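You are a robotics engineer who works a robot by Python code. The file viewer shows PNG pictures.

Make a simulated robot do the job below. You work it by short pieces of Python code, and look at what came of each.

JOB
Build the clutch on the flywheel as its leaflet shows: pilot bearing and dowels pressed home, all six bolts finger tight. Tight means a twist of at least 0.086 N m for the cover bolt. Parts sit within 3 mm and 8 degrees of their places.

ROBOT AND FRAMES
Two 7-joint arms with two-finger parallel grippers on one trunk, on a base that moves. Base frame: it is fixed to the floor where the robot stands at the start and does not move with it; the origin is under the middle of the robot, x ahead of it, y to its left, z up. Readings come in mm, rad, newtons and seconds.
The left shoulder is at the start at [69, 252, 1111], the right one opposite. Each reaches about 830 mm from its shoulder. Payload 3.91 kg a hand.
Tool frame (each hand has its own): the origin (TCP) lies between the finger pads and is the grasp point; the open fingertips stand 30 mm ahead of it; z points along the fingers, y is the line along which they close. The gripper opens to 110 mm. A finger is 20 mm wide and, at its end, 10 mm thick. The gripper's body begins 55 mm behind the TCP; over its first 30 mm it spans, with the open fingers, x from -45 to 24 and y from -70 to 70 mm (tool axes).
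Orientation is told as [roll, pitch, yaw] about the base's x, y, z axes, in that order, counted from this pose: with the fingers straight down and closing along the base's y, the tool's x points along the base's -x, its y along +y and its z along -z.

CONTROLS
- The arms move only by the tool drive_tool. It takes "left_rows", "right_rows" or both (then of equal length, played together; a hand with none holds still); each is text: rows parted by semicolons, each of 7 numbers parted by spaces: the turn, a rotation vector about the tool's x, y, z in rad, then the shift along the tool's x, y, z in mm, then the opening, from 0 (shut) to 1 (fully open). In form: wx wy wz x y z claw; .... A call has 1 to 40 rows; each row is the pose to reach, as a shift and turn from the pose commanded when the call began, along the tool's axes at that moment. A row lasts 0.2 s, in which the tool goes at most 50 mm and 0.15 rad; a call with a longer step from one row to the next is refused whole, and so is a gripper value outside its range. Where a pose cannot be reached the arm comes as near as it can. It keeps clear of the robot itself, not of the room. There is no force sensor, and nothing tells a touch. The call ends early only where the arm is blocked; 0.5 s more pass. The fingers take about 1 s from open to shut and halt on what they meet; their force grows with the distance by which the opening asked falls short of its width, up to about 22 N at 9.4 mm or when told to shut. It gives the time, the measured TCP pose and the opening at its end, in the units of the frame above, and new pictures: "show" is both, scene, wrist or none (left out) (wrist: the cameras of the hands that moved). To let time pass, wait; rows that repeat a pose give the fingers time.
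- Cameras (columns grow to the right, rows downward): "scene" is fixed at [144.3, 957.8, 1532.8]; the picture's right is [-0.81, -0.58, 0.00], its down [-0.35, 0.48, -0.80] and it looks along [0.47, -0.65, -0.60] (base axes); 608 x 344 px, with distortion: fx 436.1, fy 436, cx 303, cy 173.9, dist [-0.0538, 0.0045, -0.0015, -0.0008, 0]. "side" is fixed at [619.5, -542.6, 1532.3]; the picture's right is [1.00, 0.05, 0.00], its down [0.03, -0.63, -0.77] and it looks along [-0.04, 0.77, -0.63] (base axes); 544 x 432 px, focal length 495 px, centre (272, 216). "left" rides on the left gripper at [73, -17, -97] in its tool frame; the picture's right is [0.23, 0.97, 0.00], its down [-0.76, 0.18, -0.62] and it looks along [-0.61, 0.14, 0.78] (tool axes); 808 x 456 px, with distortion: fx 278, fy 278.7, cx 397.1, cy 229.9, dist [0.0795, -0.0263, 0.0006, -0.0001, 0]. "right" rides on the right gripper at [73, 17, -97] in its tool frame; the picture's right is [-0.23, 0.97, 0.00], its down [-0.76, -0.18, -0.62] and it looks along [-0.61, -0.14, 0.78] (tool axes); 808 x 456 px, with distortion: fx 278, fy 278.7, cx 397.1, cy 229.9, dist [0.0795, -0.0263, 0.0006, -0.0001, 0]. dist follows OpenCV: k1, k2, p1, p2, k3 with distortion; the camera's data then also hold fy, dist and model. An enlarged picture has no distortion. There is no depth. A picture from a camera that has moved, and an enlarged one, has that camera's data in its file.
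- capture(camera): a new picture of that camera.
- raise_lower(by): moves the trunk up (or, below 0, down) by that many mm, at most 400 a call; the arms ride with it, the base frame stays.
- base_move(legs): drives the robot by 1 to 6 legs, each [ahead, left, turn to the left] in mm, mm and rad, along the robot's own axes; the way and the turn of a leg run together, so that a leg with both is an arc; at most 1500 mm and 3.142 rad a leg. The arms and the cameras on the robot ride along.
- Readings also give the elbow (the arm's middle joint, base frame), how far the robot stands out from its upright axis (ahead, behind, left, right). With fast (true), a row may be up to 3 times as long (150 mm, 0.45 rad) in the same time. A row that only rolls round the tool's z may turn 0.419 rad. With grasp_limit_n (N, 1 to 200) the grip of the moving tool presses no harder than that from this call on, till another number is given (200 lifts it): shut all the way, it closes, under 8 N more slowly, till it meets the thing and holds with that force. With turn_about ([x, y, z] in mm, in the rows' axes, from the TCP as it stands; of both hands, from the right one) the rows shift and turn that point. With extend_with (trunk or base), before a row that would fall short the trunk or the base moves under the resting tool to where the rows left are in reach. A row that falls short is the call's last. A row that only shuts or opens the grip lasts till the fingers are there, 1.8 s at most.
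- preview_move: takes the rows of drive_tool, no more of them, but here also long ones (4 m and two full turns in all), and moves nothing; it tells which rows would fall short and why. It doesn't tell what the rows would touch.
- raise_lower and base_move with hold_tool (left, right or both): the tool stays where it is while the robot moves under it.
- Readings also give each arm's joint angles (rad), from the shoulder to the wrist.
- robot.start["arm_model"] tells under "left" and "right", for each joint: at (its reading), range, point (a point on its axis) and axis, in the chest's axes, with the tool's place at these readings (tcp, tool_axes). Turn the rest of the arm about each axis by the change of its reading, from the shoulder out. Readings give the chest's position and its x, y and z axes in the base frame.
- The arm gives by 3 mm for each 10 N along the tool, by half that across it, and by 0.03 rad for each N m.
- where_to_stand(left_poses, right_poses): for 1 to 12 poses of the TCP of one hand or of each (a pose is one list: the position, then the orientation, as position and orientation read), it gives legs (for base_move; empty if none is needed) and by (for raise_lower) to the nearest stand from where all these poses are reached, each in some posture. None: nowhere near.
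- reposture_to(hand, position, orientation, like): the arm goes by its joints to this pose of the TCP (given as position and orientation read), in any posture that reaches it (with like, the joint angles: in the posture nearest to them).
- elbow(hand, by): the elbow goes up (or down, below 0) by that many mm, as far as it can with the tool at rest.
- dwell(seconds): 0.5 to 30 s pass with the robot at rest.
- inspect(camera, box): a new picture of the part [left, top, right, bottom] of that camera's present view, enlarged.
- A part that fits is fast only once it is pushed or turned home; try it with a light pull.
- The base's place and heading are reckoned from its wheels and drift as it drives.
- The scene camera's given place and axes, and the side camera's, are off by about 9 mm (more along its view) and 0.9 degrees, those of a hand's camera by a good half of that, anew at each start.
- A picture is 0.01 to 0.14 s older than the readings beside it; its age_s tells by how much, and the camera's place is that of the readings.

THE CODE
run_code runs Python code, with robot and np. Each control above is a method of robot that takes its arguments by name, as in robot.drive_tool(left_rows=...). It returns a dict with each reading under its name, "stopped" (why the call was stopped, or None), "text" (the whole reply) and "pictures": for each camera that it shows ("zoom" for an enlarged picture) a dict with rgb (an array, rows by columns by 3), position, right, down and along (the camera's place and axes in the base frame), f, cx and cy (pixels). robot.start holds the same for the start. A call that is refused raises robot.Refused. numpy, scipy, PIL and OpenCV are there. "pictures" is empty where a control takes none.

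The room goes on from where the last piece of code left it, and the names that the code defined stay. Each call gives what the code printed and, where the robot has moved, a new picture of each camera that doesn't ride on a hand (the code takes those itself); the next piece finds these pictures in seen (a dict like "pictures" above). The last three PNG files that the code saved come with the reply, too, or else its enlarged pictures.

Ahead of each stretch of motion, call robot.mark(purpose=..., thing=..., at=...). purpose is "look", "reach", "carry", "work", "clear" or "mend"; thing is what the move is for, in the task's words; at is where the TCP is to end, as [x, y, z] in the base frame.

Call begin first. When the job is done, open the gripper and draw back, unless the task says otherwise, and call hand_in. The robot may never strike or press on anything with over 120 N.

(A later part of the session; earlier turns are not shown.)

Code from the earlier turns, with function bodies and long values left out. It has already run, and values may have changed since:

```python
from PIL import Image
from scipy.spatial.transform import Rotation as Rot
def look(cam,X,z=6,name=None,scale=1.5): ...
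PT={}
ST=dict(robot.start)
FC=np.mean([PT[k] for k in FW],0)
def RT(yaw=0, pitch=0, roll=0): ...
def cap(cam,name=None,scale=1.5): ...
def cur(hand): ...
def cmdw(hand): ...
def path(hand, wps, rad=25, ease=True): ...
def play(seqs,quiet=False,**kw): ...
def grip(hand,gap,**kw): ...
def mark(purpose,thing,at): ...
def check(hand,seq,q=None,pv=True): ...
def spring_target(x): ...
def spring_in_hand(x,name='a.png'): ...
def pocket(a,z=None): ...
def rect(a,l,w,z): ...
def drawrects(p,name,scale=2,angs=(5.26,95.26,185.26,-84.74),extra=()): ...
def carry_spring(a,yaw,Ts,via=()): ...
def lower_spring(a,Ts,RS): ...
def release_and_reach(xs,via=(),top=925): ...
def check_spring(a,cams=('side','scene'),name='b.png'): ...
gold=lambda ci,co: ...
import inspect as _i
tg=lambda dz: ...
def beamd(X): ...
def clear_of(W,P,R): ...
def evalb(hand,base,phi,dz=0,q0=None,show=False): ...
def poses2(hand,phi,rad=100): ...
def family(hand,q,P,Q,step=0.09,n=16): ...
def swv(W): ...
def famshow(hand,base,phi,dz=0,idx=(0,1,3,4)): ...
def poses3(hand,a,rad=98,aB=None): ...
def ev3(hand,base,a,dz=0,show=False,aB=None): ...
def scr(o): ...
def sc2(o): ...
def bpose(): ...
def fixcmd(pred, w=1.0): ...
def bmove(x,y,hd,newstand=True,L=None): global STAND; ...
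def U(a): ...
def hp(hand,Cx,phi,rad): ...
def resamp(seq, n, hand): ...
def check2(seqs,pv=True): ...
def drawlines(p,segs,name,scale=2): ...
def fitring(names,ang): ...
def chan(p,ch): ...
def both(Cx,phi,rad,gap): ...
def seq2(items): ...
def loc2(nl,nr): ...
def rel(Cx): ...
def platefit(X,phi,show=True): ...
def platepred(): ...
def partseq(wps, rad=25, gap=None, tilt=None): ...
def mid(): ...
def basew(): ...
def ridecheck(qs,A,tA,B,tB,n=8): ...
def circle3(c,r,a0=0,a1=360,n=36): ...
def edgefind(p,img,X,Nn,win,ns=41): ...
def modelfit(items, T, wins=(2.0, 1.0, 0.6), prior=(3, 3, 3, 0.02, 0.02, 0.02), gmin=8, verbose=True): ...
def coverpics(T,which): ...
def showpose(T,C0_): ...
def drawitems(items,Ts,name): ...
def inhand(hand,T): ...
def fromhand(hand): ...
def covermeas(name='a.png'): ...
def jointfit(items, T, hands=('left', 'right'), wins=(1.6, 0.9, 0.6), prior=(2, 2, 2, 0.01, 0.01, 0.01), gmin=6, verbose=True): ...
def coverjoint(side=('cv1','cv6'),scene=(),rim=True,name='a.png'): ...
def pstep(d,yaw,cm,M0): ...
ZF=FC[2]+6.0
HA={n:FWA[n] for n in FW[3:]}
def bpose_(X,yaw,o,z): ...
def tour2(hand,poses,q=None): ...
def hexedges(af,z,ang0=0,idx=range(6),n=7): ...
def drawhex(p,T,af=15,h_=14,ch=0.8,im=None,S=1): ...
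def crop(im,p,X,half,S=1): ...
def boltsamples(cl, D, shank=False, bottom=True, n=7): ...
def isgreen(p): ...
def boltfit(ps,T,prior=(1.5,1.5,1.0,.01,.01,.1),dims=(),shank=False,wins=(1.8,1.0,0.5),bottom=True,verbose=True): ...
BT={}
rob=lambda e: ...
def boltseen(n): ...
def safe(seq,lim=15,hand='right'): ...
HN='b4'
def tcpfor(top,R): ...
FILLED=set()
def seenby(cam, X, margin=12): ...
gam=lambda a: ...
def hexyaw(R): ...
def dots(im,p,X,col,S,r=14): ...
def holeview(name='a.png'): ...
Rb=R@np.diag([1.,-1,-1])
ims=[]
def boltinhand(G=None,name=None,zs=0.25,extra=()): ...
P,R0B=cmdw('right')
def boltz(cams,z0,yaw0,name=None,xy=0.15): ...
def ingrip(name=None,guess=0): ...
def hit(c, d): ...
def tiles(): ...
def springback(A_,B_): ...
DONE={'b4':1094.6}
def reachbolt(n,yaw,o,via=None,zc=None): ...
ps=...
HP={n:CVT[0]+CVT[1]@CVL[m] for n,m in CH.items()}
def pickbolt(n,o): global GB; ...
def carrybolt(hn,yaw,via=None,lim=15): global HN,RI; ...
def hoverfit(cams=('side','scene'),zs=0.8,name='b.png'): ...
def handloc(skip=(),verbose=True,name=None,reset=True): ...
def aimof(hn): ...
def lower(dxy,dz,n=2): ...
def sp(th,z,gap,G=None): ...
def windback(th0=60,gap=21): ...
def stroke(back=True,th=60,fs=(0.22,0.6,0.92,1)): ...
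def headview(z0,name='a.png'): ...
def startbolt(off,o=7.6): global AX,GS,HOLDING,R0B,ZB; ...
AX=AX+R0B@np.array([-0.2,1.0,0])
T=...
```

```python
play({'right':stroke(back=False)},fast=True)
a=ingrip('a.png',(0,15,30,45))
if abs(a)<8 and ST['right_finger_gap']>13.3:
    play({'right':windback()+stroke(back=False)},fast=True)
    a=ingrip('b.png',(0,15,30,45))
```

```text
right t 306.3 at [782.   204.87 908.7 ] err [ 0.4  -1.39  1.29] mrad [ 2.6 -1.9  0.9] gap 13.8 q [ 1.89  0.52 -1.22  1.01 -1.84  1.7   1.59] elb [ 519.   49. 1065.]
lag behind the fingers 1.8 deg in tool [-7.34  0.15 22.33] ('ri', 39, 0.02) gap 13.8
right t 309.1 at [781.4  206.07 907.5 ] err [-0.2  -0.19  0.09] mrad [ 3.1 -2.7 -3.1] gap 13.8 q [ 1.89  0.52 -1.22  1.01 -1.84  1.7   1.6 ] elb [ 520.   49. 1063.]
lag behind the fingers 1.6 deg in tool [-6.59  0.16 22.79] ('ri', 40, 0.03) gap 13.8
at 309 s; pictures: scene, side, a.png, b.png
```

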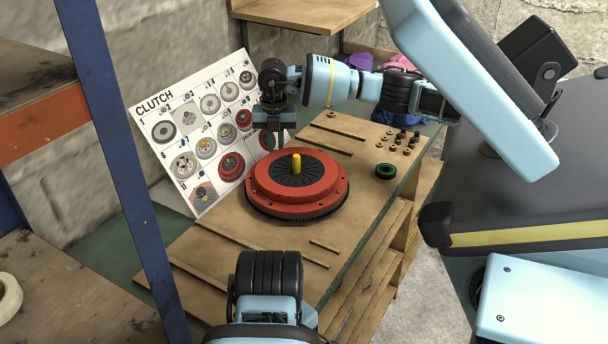

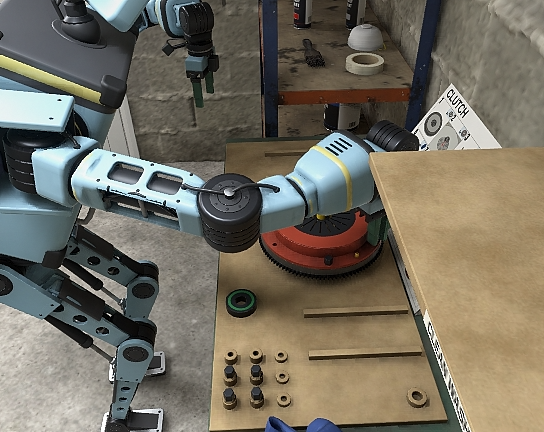

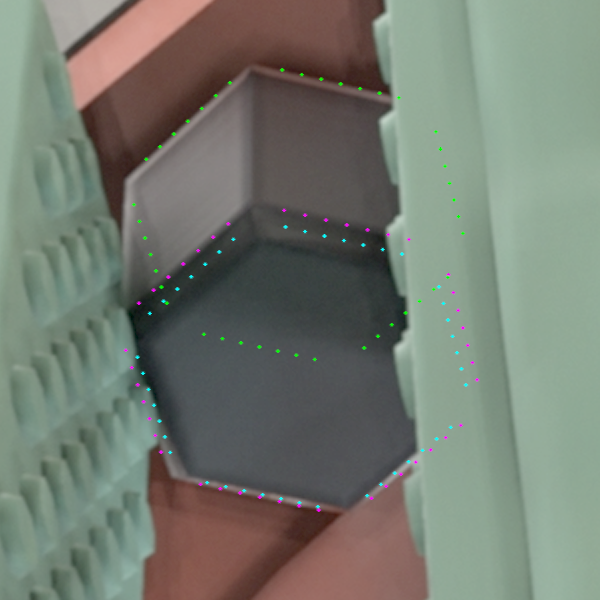

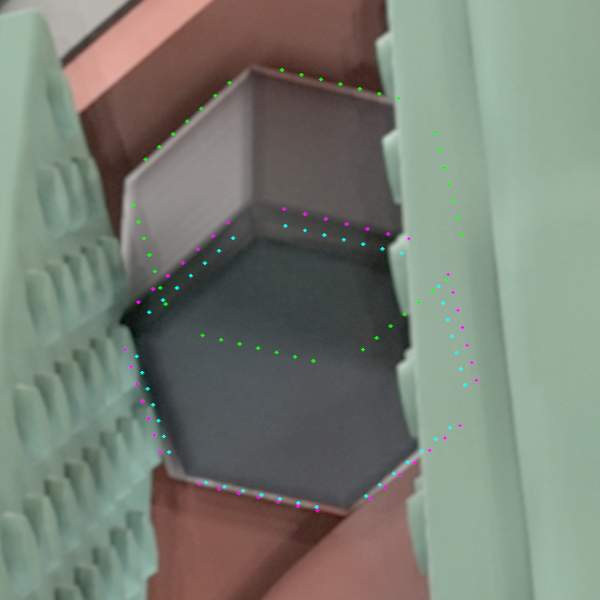

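```python
play({'right':windback()+stroke(back=False,th=30,fs=(0.3,0.7,1))},fast=True)
a=ingrip('a.png',(0,15,30,45))
```

```text
right t 311.8 at [784.1  207.57 909.8 ] err [-0.01 -1.71  2.39] mrad [ 3.3 -4.8  3.3] gap 14.9 q [ 1.91  0.51 -1.25  1.   -1.82  1.68  1.06] elb [ 518.   54. 1070.]
lag behind the fingers 14.6 deg in tool [-7.25  0.32 22.83] ('ri', 45, 0.06) gap 14.9
at 312 s; pictures: scene, side, a.png
```

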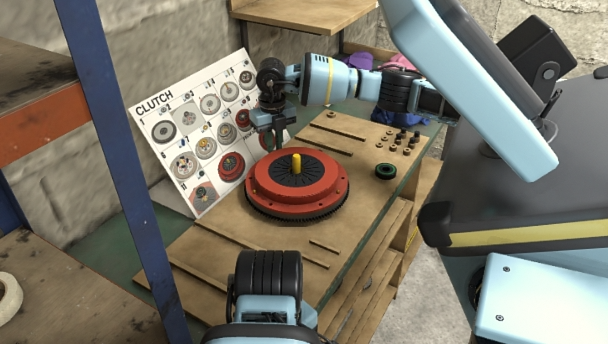

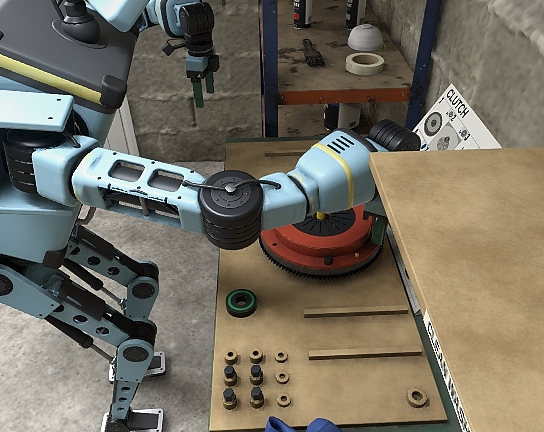

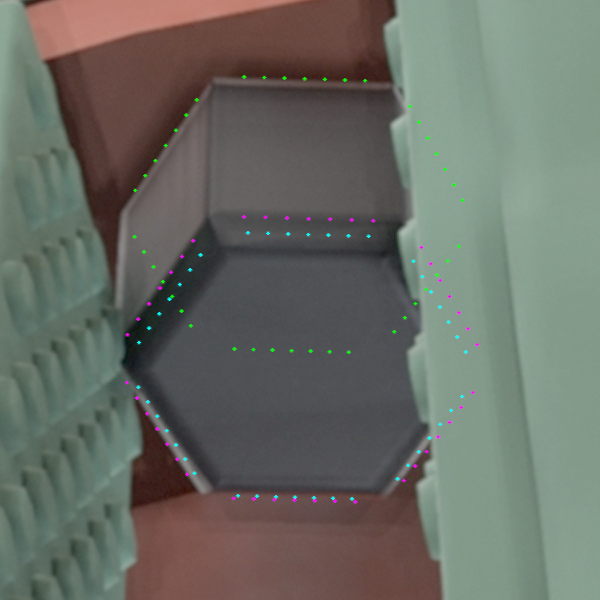

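```python
A_=tiles()
mark('clear','cover bolt',cmdw('right')[0]+[0,0,28])
grip('right',24)
B_=tiles()
GB=np.array([-7.3,0.2,22.5])
x=springback(A_,B_)
cap('side');cap('scene')
T=boltz(['side','scene'],20.0,8-15+0,'b.png')
```

```text
right t 312.3 at [782.   207.77 907.5 ] err [-2.11 -1.51  0.09] mrad [-4.1  0.8  1.3] gap 24.2 q [ 1.91  0.5  -1.26  0.99 -1.82  1.69  1.07] elb [ 521.   52. 1067.]
spring-back in tool: mm [-1.22  0.73  1.34] mrad [-8.2 -2.5  8. ] n 202 mad px 0.03 -> force [-8.1  4.9] twist on bolt 0.302 N m
head ['side', 'scene'] [-0.02 -0.08 19.28] yaw -13.6 [('si', 1, 0.12), ('sc', 18, 0.07)]
at 312 s; pictures: scene, side, b.png
```

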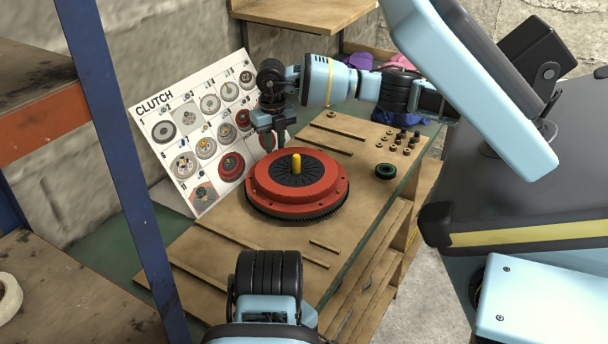

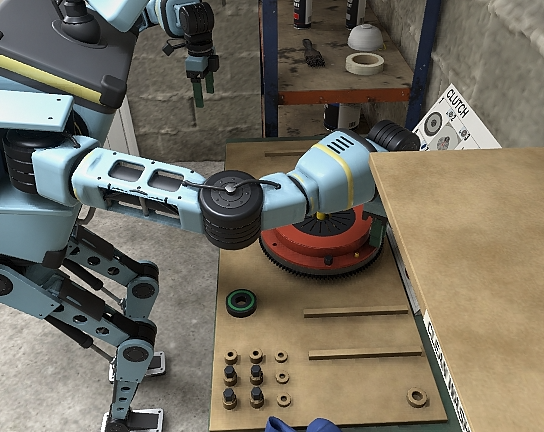

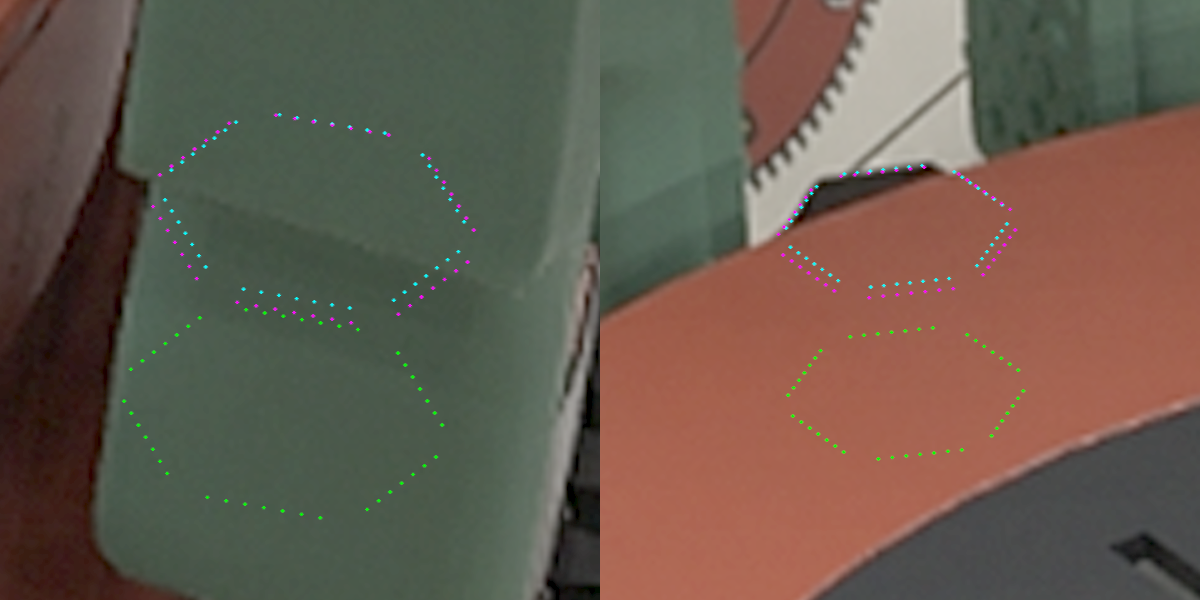

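```python
FILLED.add('b3'); DONE['b3']=1095
def try_reach(n,yaw,o,via=None):
    P0,R0=cmdw('right'); Pb,Rb=bpose_(PT[n],yaw,o,902)
    out=np.r_[U(HA[HN])[:2]*2,0]; up=P0+out+[0,0,28]
    w=Rot.from_matrix(R0.T@Rb).as_rotvec()
    if w[2]>0.3: w=w*(1-2*np.pi/np.linalg.norm(w))
    Rm=lambda f:R0@Rot.from_rotvec(w*f).as_matrix()
    via=via or [np.r_[(up+(Pb-up)*0.35)[:2],up[2]+2]]
    wps=[(up,R0,24,16)]+[(v,Rm((i+1)/(len(via)+1)*0.85),24,42) for i,v in enumerate(via)]+[(Pb,Rb,24,38)]
    seq=path('right',wps,rad=22,wmax=0.27)
    print(len(seq),check('right',seq,pv=False)); 
    for s in seq: print(s[0].round(0),round(np.linalg.norm((s[0]-FC)[:2])),end='; ')
    return seq
s=try_reach('B4',-114.7,7.3,[np.array([675,115,936.])])
```

```text
rows 13 clear of shelf 22 post 482 joint margin 0.30 err 0 q [ 1.85  1.6  -1.41  1.89 -1.58  1.51 -0.67] elbow [ 278. -196. 1112.] 
13 (array([ 1.85,  1.6 , -1.41,  1.89, -1.58,  1.51, -0.67]), np.float64(21.631164778545624), np.float64(482.11132327102024))
[785. 209. 915.] 123; [785. 208. 930.] 124; [767. 193. 936.] 116; [737. 167. 936.] 113; [707. 142. 936.] 123; [678. 116. 935.] 144; [659.  86. 931.] 174; [642.  55. 926.] 207; [624.  25. 920.] 240; [607.  -6. 915.] 274; [590. -37. 910.] 308; [573. -67. 905.] 342; [564. -83. 902.] 359;
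at 312 s; pictures: none, as the robot has not moved
```

```python
reachbolt('B4',-114.7,7.3,[np.array([675,115,936.])])
cap('right'); T=boltfit([look('right',BT['B4'][0]-[0,0,5],6)],BT['B4'],prior=(1.5,1.5,0.6,.003,.003,.03),verbose=False); P,R=cur('right'); print(R.T@(T[0]-P),T[0]-BT['B4'][0],boltfit.q,hexyaw((R@np.diag([1.,-1,-1])).T@T[1]))
p=look('right',BT['B4'][0]-[0,0,5],4)
Image.fromarray(gam(drawhex(p,T,14.8,13.55,0.5,S=1))).save('a.png')
```

```text
rows 13 clear of shelf 22 post 483 joint margin 0.30 err 0 q [ 1.85  1.6  -1.41  1.89 -1.58  1.51 -0.67] elbow [ 278. -196. 1112.] 
right t 315.3 at [565.85 -83.19 901.4 ] err [ 1.78 -0.35 -0.6 ] mrad [ 3.7 -3.9  7.7] gap 24.2 q [ 1.67  1.6  -1.23  1.89 -1.58  1.49 -0.67] elb [ 276. -193. 1112.]
[-9.82 -1.83 40.27] [-1.83 -1.15 -2.24] [('ri', 61, 0.04)] -60.079357045593014
at 315 s; pictures: scene, side, a.png
```

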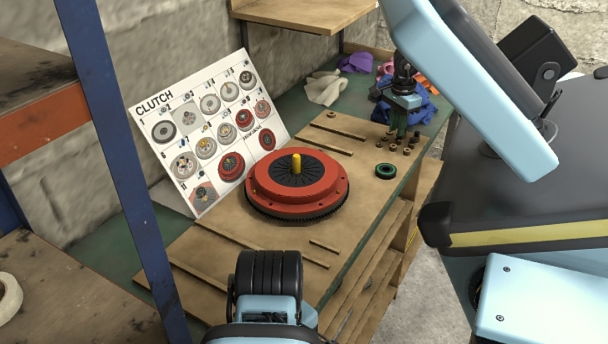

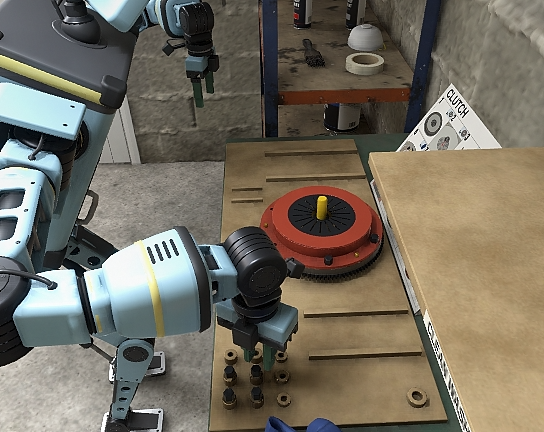

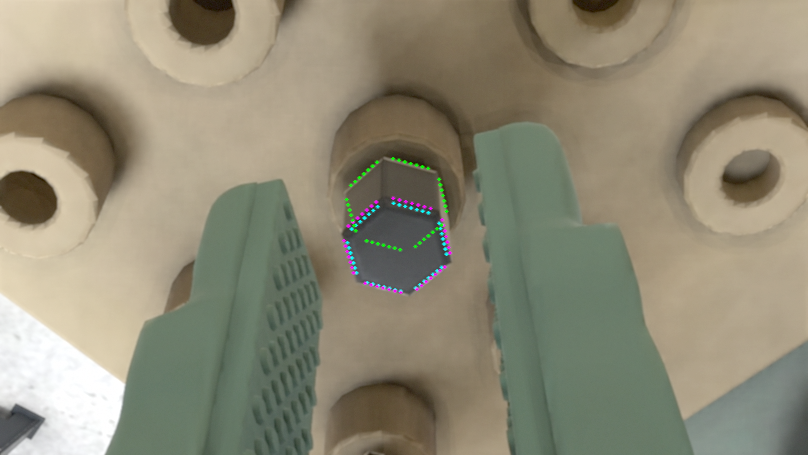

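```python
def fixGB():
    global GB
    c=np.array([73,17,-97.]); zt=0.5*(cur('right')[0][2]-863.05)+0.5*((GB[2]+97)*0.988-97)
    GB=c+(GB-c)*(zt+97)/(GB[2]+97); print('GB',GB)
pickbolt('B4',7.3)
fixGB()
def try_carry(hn,yaw,via=None):
    RI=RT(yaw); P0,R0=cmdw('right')
    Ph=tcpfor(np.r_[PT[hn][:2],ZF+31.5+4.5],RI)
    w=Rot.from_matrix(R0.T@RI).as_rotvec(); Rm=lambda f:R0@Rot.from_rotvec(w*f).as_matrix()
    via=via or [Ph+np.r_[(P0-Ph)[:2]*0.2,13]]
    wps=[(P0+[0,0,26],R0,None,16)]+[(v,Rm((i+1)/len(via)),None,42) for i,v in enumerate(via)]+[(Ph+[0,0,9],RI,None,28),(Ph,RI,None,14)]
    seq=path('right',wps,rad=14); check('right',seq,pv=True)
    for s in seq:
        tip=s[0]+s[1]@(GB+[0,0,31.5])
        print(s[0].round(0),'r %d tip %.0f'%(np.linalg.norm((tip-FC)[:2]),tip[2]-FC[2]),end='; ')
    return seq
s=try_carry('b2',-114.7,[np.array([655,110,950.]),np.array([748,295,962.])])
```

```text
seen in tool [-9.82 -1.83 40.27] world d [-1.83 -1.15 -2.24] [('ri', 61, 0.04)]
right t 316.5 at [561.25 -85.59 882.3 ] err [-0.11 -1.23 -1.43] mrad [ 5.  -1.2  5.7] gap 13.4 q [ 1.64  1.61 -1.26  1.89 -1.59  1.44 -0.68] elb [ 279. -196. 1110.]
gripped [-6.84 -0.23 22.03] [('ri', 39, 0.03)] gap 13.4
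GB [-5.46  0.07 19.97]
rows 16 clear of shelf 33 post 370 joint margin 0.27 err 0 q [ 2.06  0.25 -1.5   0.86 -1.63  1.61 -0.35] elbow [ 531.  135. 1107.] every row is in reach
[561. -84. 891.] r 366 tip -25; [562. -84. 906.] r 366 tip -10; [575. -57. 915.] r 336 tip -1; [592. -22. 923.] r 298 tip 6; [609.  14. 930.] r 259 tip 13; [626.  49. 937.] r 221 tip 21; [643.  84. 945.] r 183 tip 28; [660. 119. 951.] r 146 tip 34; [678. 155. 953.] r 109 tip 36; [695. 190. 955.] r 77 tip 39; [713. 226. 958.] r 54 tip 41; [731. 261. 960.] r 56 tip 43; [748. 295. 960.] r 79 tip 44; [760. 316. 947.] r 99 tip 31; [769. 331. 934.] r 115 tip 17; [769. 332. 927.] r 115 tip 10;
at 317 s; pictures: scene, side, a.png
```

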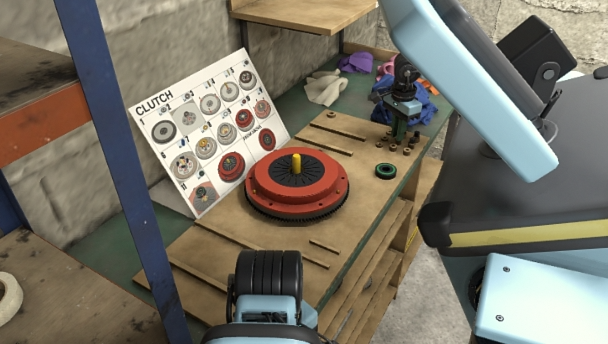

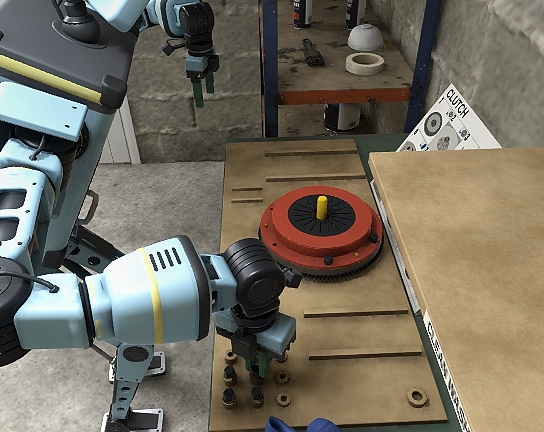

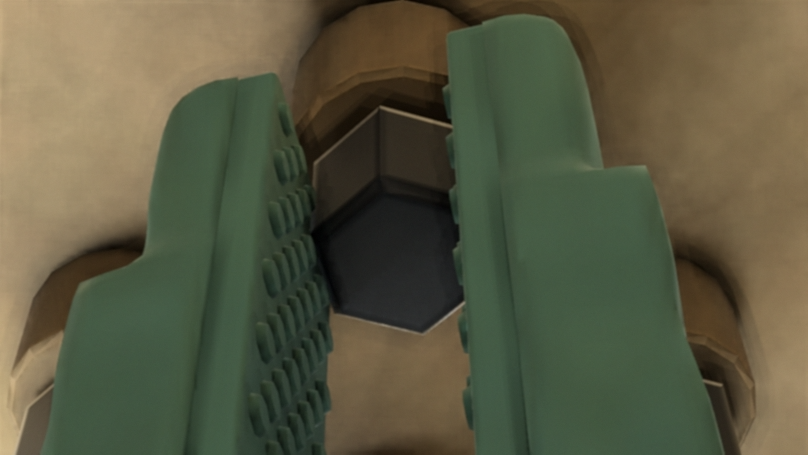

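```python
def tipclear(seq):
    m=99
    for a,b in zip(seq[:-1],seq[1:]):
        for f in np.linspace(0,1,6):
            t=(a[0]+a[1]@(GB+[0,0,31.5]))*(1-f)+(b[0]+b[1]@(GB+[0,0,31.5]))*f; r=np.linalg.norm((t-FC)[:2])
            if r<110: m=min(m,t[2]-FC[2]-33)
            if r<30: m=min(m,t[2]-FC[2]-75)
            for n in FILLED:
                if n in HP and np.linalg.norm((t-PT[n])[:2])<22: m=min(m,t[2]-FC[2]-20)
    return m
Ph=tcpfor(np.r_[PT['b2'][:2],ZF+36],RT(-114.7))
via=[np.array([660,115,954.]),np.r_[Ph[:2]+[0,-1],963]]
s=try_carry('b2',-114.7,via); print('\n tip clear',tipclear(s))
assert tipclear(s)>4
HOLDING=True
carrybolt('b2',-114.7,via)
handloc(name='c.png')
v,Tb=hoverfit()
```

```text
rows 16 clear of shelf 31 post 370 joint margin 0.26 err 0 q [ 2.06  0.25 -1.5   0.86 -1.63  1.61 -0.35] elbow [ 531.  135. 1108.] every row is in reach
[561. -84. 891.] r 366 tip -25; [562. -84. 907.] r 366 tip -10; [575. -56. 916.] r 335 tip -0; [593. -20. 924.] r 296 tip 7; [611.  15. 932.] r 257 tip 15; [628.  50. 940.] r 219 tip 23; [646.  86. 948.] r 181 tip 31; [663. 121. 954.] r 143 tip 38; [681. 157. 956.] r 107 tip 39; [700. 193. 957.] r 75 tip 41; [718. 229. 959.] r 56 tip 42; [736. 265. 960.] r 61 tip 44; [754. 301. 962.] r 87 tip 45; [769. 330. 958.] r 114 tip 41; [769. 332. 934.] r 115 tip 17; [769. 332. 927.] r 115 tip 10; 
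 tip clear 6.200750781254442
rows 16 clear of shelf 31 post 370 joint margin 0.26 err 0 q [ 2.06  0.25 -1.5   0.86 -1.63  1.61 -0.35] elbow [ 531.  135. 1108.] 
right t 320.2 at [771.93 331.17 927.9 ] err [ 2.91 -0.49  0.84] mrad [ 5.  -1.2  5.7] gap 13.4 q [ 1.99  0.24 -1.32  0.85 -1.78  1.68 -0.37] elb [ 534.  141. 1087.]
fit [('riw', 36, -0.04, 0.04), ('riw', 18, -0.11, 0.12), ('riw', 18, 0.03, 0.03), ('riw', 39, 0.18, 0.22)]
d [[-0.23 -0.69 -0.15  0.12 -0.31 -0.79]]
true-cmd [ 2.1  -0.92  0.16  4.91 -1.61  3.74]
bolt in tool [-5.38  0.17 21.89] off hole [ 2.28 -0.79 40.22] [('ri', 45, 0.02), ('si', 25, 0.27), ('sc', 9, 0.19)]
at 320 s; pictures: scene, side, c.png, b.png
```

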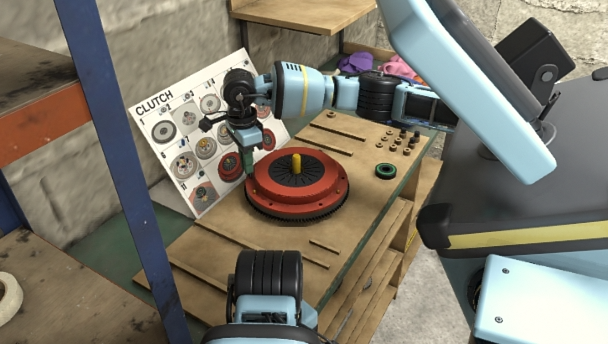

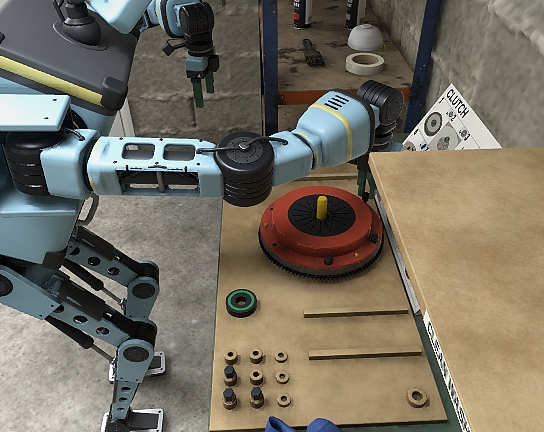

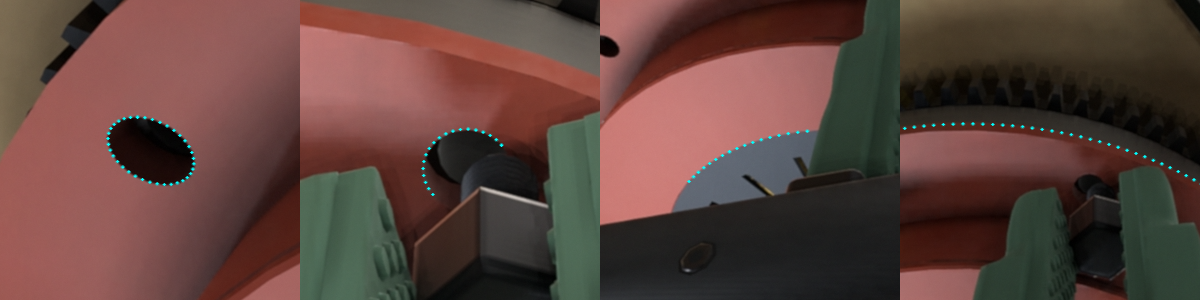

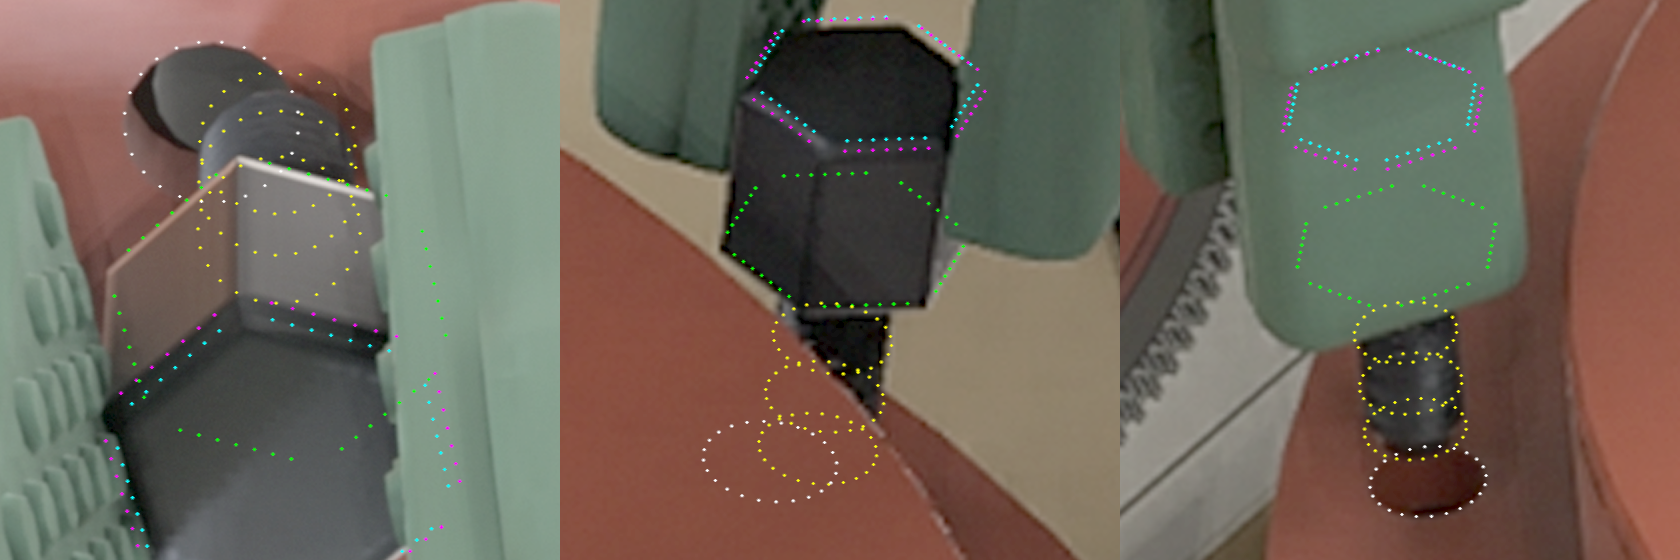

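```python
print(ST['time'],HN,HOLDING,GB,ST['right_finger_gap'])
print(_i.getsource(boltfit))
P,R=cur('right'); Rb=R@np.diag([1.,-1,-1])
ps=[look('right',P+R@(GB+[0,0,12]),6)]+[look(c,P+R@(GB+[0,0,16]),8) for c in('side','scene')]
for pr in((1.5,0.4,1.5,.003,.003,.05),(1.5,0.4,1.5,.06,.06,.05)):
    T=boltfit(ps,(P+R@np.array([-5.4,0.1,21.5]),Rb),prior=pr,wins=(1.2,0.7,0.45,0.3),shank=True,verbose=False)
    print(R.T@(T[0]-P),T[0]-PT[HN],'tilt',Rot.from_matrix(Rb.T@T[1]).as_rotvec().round(3),'tip',T[0]+T[1]@[0,0,-31.3]-PT[HN],boltfit.q)
ims=[]
for i,p in enumerate(ps):
    S=2 if i==0 else 4; im=drawhex(p,T,14.8,13.55,0.5,S=S)
    for L_ in(22,27,31.3): dots(im,p,circle3([0,0,-L_],4.0,n=24)[0]@T[1].T+T[0],(255,255,0),S)
    dots(im,p,circle3(HP[HN],4.55,n=24)[0],(255,255,255),S); ims.append(crop(im,p,T[0]-[0,0,15],320,S))
Image.fromarray(gam(np.hstack(ims))).save('b.png')
```

```text
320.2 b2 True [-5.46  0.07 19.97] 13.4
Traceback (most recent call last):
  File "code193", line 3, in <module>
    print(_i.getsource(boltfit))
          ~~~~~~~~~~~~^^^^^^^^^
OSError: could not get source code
at 320 s; pictures: none, as the robot has not moved
```

```python
P,R=cur('right'); Rb=R@np.diag([1.,-1,-1])
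ps=[look('right',P+R@(GB+[0,0,12]),6)]+[look(c,P+R@(GB+[0,0,16]),8) for c in('side','scene')]
for pr in((1.5,0.4,1.5,.003,.003,.05),(1.5,0.4,1.5,.06,.06,.05)):
    T=boltfit(ps,(P+R@np.array([-5.4,0.1,21.5]),Rb),prior=pr,wins=(1.2,0.7,0.45,0.3),shank=True,verbose=False)
    print(R.T@(T[0]-P),T[0]-PT[HN],'tilt',Rot.from_matrix(Rb.T@T[1]).as_rotvec().round(3),'tip',T[0]+T[1]@[0,0,-31.3]-PT[HN],boltfit.q)
ims=[]
for i,p in enumerate(ps):
    S=2 if i==0 else 4; im=drawhex(p,T,14.8,13.55,0.5,S=S)
    for L_ in(22,27,31.3): dots(im,p,circle3([0,0,-L_],4.0,n=24)[0]@T[1].T+T[0],(255,255,0),S)
    dots(im,p,circle3(HP[HN],4.55,n=24)[0],(255,255,255),S); ims.append(crop(im,p,T[0]-[0,0,15],320,S))
Image.fromarray(gam(np.hstack(ims))).save('b.png')
```

```text
[-5.63  0.11 22.32] [ 2.12 -0.99 39.79] tilt [-0.  0.  0.] tip [ 2.18 -0.87  8.49] [('ri', 40, 0.02), ('si', 34, 0.16), ('sc', 9, 0.19)]
[-5.59  0.1  22.29] [ 2.13 -0.95 39.83] tilt [-0.  0.  0.] tip [ 2.17 -0.91  8.53] [('ri', 40, 0.02), ('si', 31, 0.12), ('sc', 9, 0.2)]
at 320 s; pictures: b.png
```

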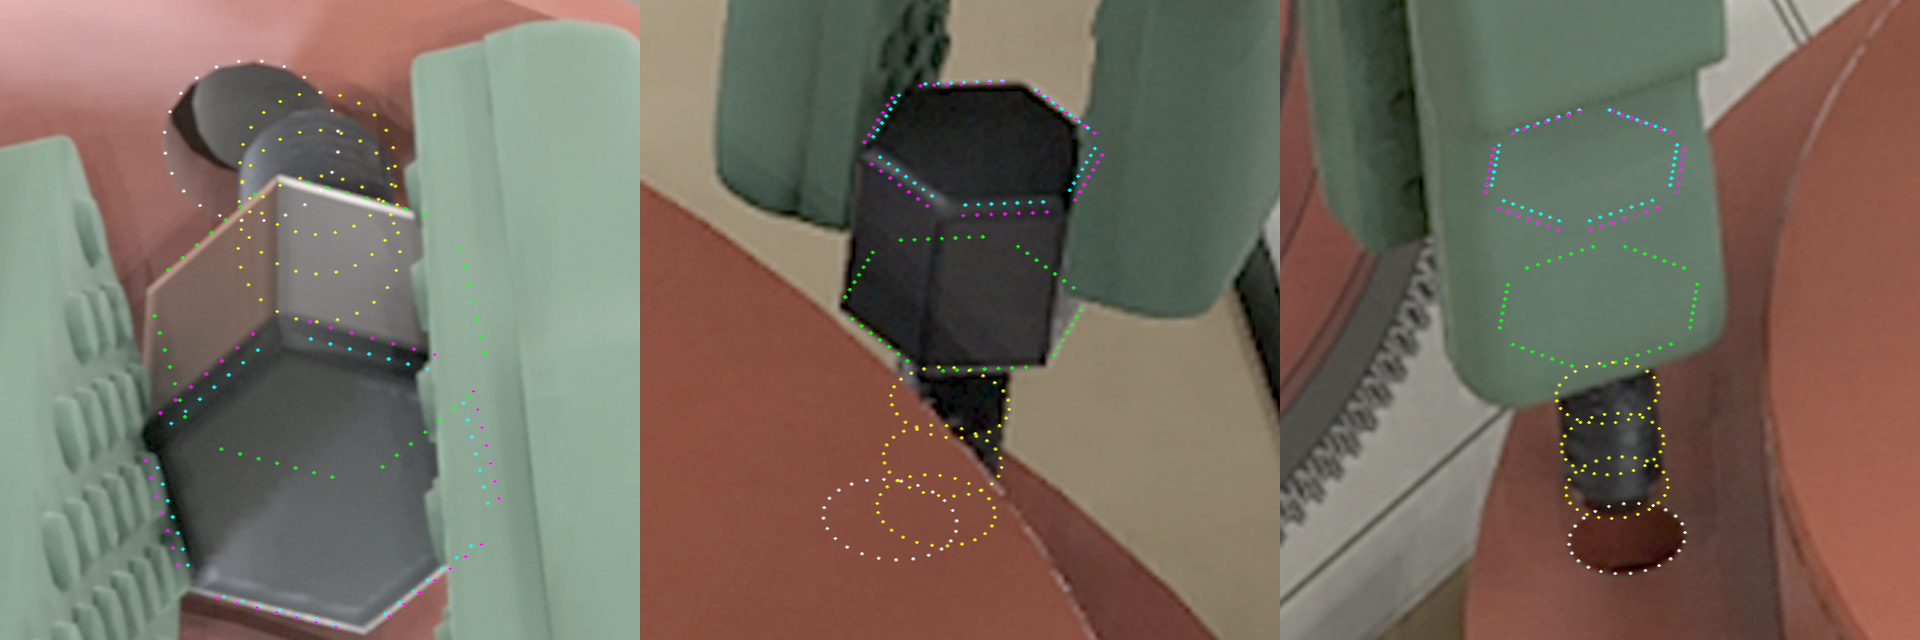

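```python
GB=np.array([-5.55,0.1,22.0])
d=aimof(HN)-T[0][:2]; print(d)
lower(d,2.5)
handloc(name='c.png')
v,Tb=hoverfit()
print('aim err',Tb[0][:2]-aimof(HN))
```

```text
[-2.23  1.41]
right t 321.0 at [768.43 332.77 926.1 ] err [ 1.65 -0.29  1.54] mrad [ 5.4 -0.3  5.7] gap 13.4 q [ 1.99  0.24 -1.32  0.87 -1.78  1.68 -0.36] elb [ 536.  138. 1086.]
fit [('riw', 36, -0.04, 0.04), ('riw', 17, -0.01, 0.07), ('riw', 41, 0.14, 0.2)]
d [[ 1.41 -1.39 -0.53  0.53 -1.7  -3.05]]
true-cmd [ 2.32 -1.38  0.31  5.62 -1.38  2.62]
bolt in tool [-5.63  0.1  22.33] off hole [ 0.09 -0.02 37.43] [('ri', 47, 0.03), ('si', 31, 0.25), ('sc', 8, 0.24)]
aim err [ 0.19 -0.47]
at 321 s; pictures: scene, side, c.png, b.png
```

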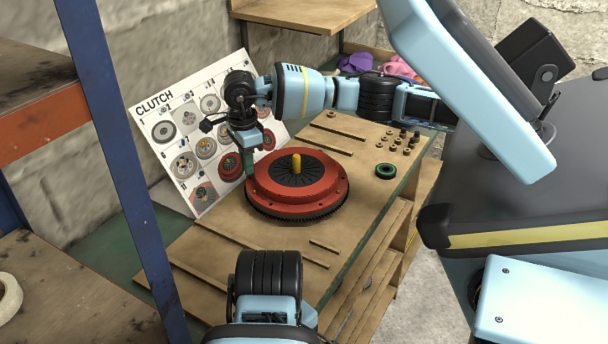

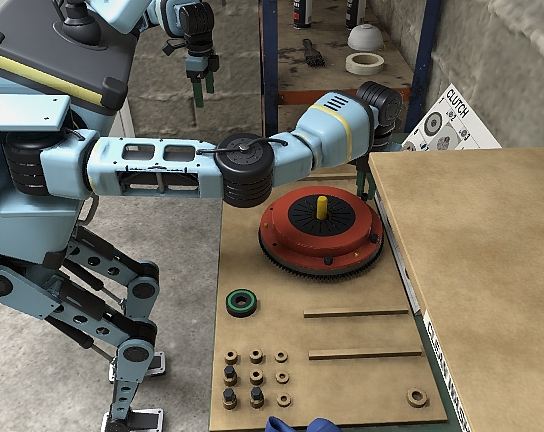

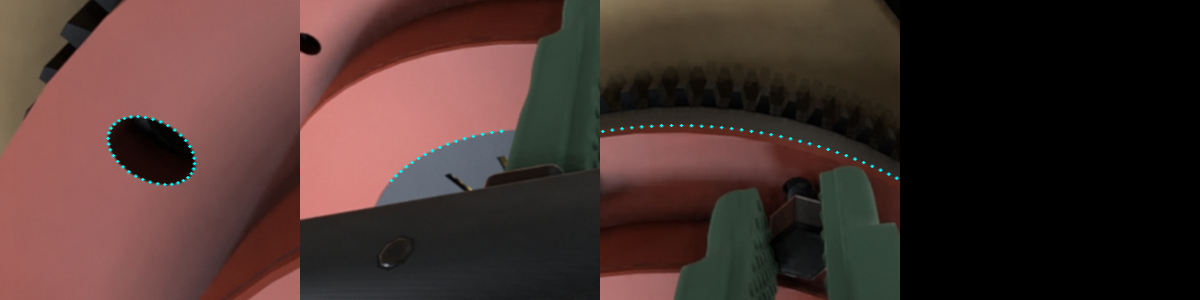

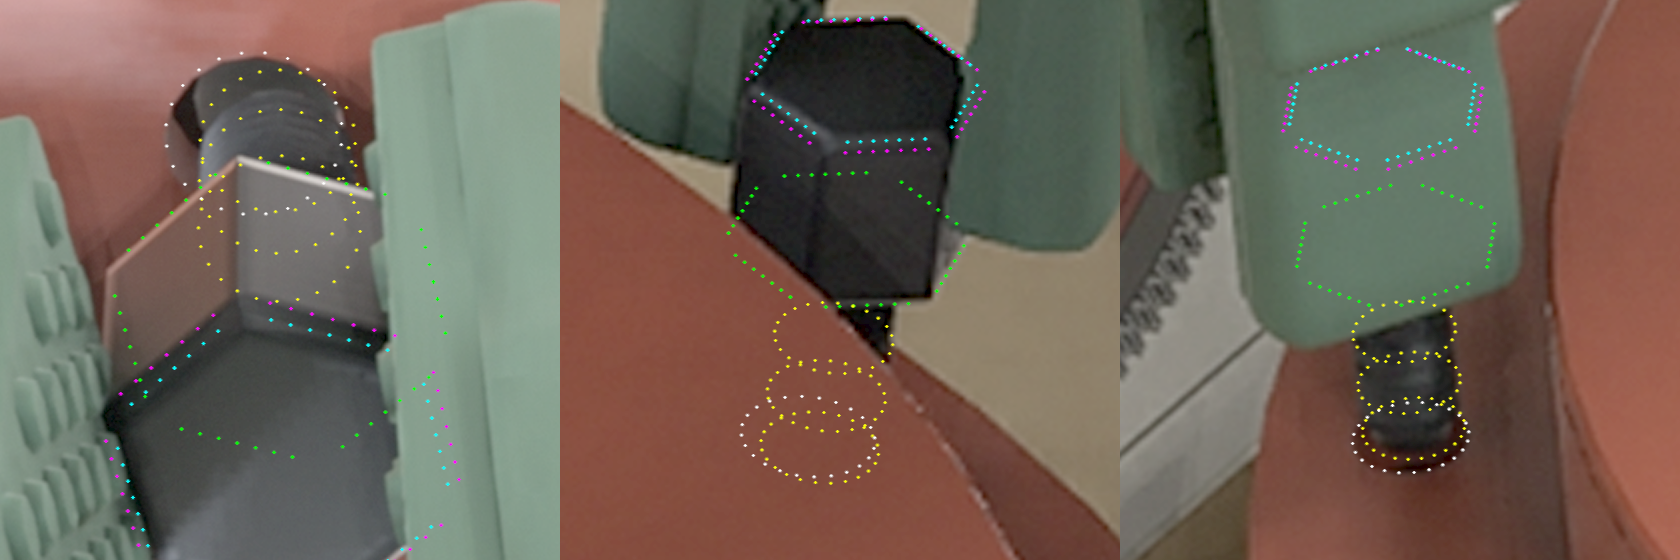

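```python
lower([-0.15,0.3],11.5,3)
handloc(verbose=False)
v,Tb=hoverfit()
```

```text
right t 321.9 at [769.43 333.57 913.1 ] err [2.8  0.21 0.04] mrad [ 3.1 -0.3  5.7] gap 13.7 q [ 1.97  0.24 -1.33  0.87 -1.79  1.66 -0.36] elb [ 534.  140. 1080.]
true-cmd [ 2.89 -1.41  0.03  2.63 -3.22 -1.75]
bolt in tool [-6.14 -0.05 22.99] off hole [ 0.18 -0.2  25.  ] [('ri', 44, 0.09), ('si', 21, 0.16), ('sc', 5, 0.27)]
at 322 s; pictures: scene, side, b.png
```

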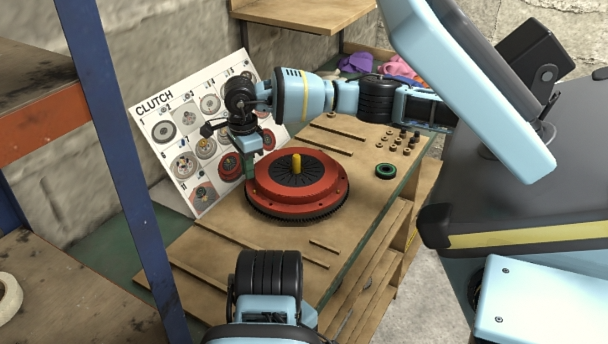

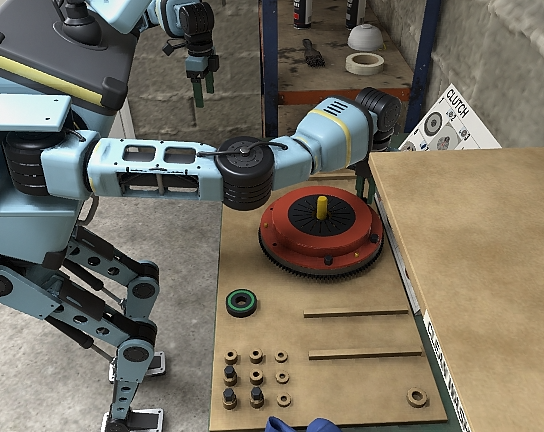

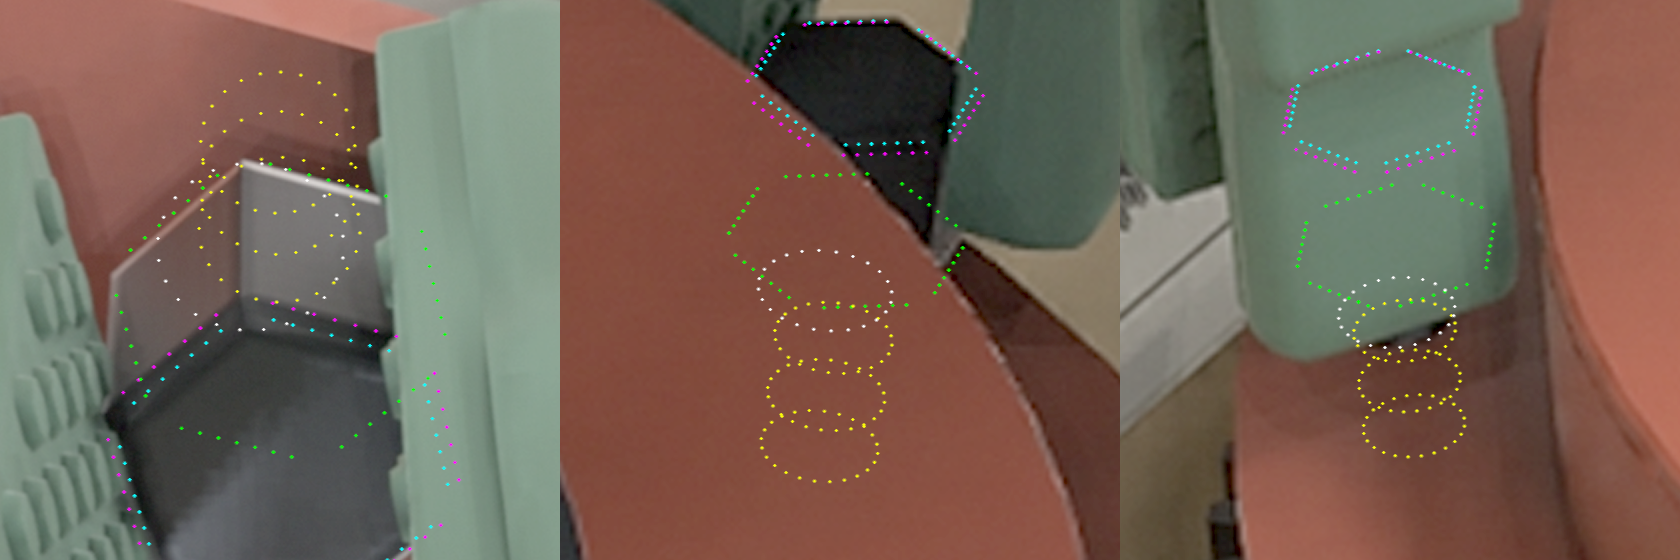

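```python
GB=np.array([-5.7,0,22.2])
startbolt(np.array([0.15,-0.25]))
HOLDING=False; FILLED.add('b2')
a=ingrip('b.png',(0,15))
play({'right':windback()},fast=True)
T=headview(23.3)
print(AX,PT[HN],ZB)
```

```text
right t 322.6 at [769.03 333.87 911.2 ] err [2.55 0.26 2.77] mrad [-0.9  0.4 -2.3] gap 13.5 q [ 1.97  0.24 -1.33  0.85 -1.8   1.66 -0.36] elb [ 530.  140. 1080.]
right t 323.8 at [772.63 327.97 910.8 ] err [ 2.85 -0.99  2.37] mrad [-4.1  0.6 -0.1] gap 13.5 q [ 1.96  0.23 -1.29  0.84 -1.84  1.68  0.67] elb [ 532.  144. 1074.]
lag behind the fingers 0.5 deg in tool [-5.91  0.11 22.32] ('ri', 37, 0.02) gap 13.5
right t 325.4 at [770.03 336.47 907.9 ] err [2.75 1.13 0.02] mrad [2.5 5.5 1.7] gap 20.9 q [ 1.97  0.23 -1.34  0.84 -1.78  1.66 -0.37] elb [ 531.  144. 1079.]
true-cmd [ 2.58 -0.21  0.57  2.19  2.46 -5.55]
head in tool [-9.47  1.33 20.23] off [ 0.21 -0.63 23.13] lag 1.7 [('ri', 56, 0.05)]
[764.1  328.44 890.86] [766.79 326.67 865.08] -0.014546782691581939
at 325 s; pictures: scene, side, b.png, a.png
```

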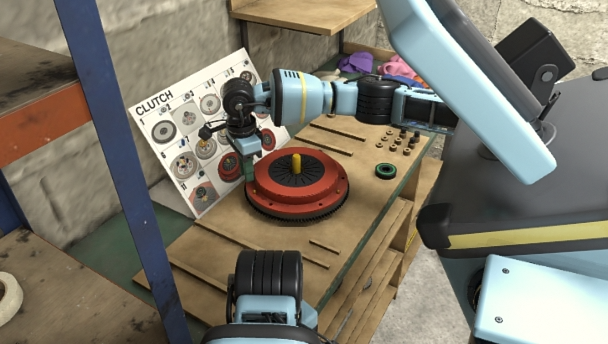

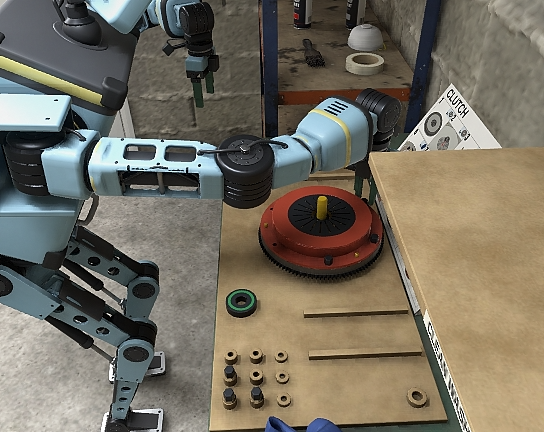

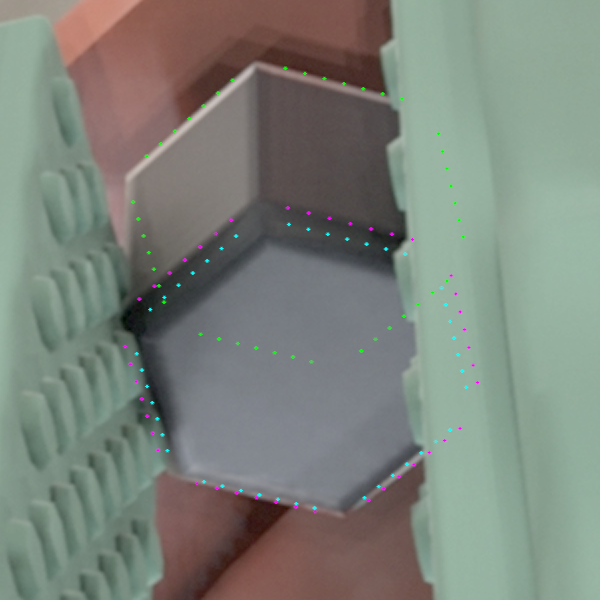

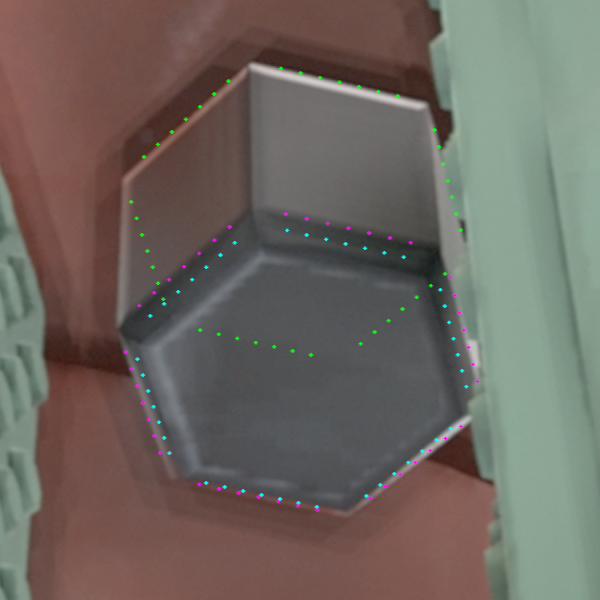

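```python
AX=AX+R0B@np.array([-1.5,1.0,0])
def batch(n,z0):
    global AX
    play({'right':stroke()*n},fast=True)
    T=headview(z0); P,R=cur('right'); v=R.T@(T[0]-P)
    cap('side');cap('scene')
    T2=boltz(['side','scene'],z0+0.2,hexyaw(T[1]),'b.png')
    return v,T2[0][2]-FC[2]
v,z=batch(4,22.5)
if abs(v[1])<1.3 and abs(v[0]-GS[0])<1.5: v,z=batch(4,21.7)
```

```text
right t 335.2 at [769.03 333.87 908.3 ] err [1.47 0.31 0.42] mrad [-0.5  1.3  0.7] gap 20.8 q [ 1.99  0.24 -1.38  0.85 -1.75  1.64 -0.36] elb [ 530.  145. 1084.]
true-cmd [ 2.22 -1.21  1.51 -0.34  0.69 -5.81]
head in tool [-6.8   0.2  21.48] off [ 0.28 -0.57 22.83] lag 5.7 [('ri', 60, 0.04)]
head ['side', 'scene'] [-0.03  0.01 22.3 ] yaw 72.2 [('si', 33, 0.1), ('sc', 0, None)]
right t 345.3 at [768.63 334.37 908.6 ] err [1.07 0.81 0.72] mrad [-3.6 -0.6 -2.3] gap 20.9 q [ 1.98  0.24 -1.38  0.85 -1.76  1.64 -0.36] elb [ 534.  142. 1085.]
true-cmd [ 2.   -0.36  1.85 -2.4  -1.93 -7.39]
head in tool [-7.77  0.96 22.95] off [ 0.38 -0.96 21.72] lag 5.6 [('ri', 58, 0.04)]
head ['side', 'scene'] [-0.1   0.01 21.48] yaw 70.4 [('si', 37, 0.09), ('sc', 0, None)]
at 345 s; pictures: scene, side, a.png, b.png
```

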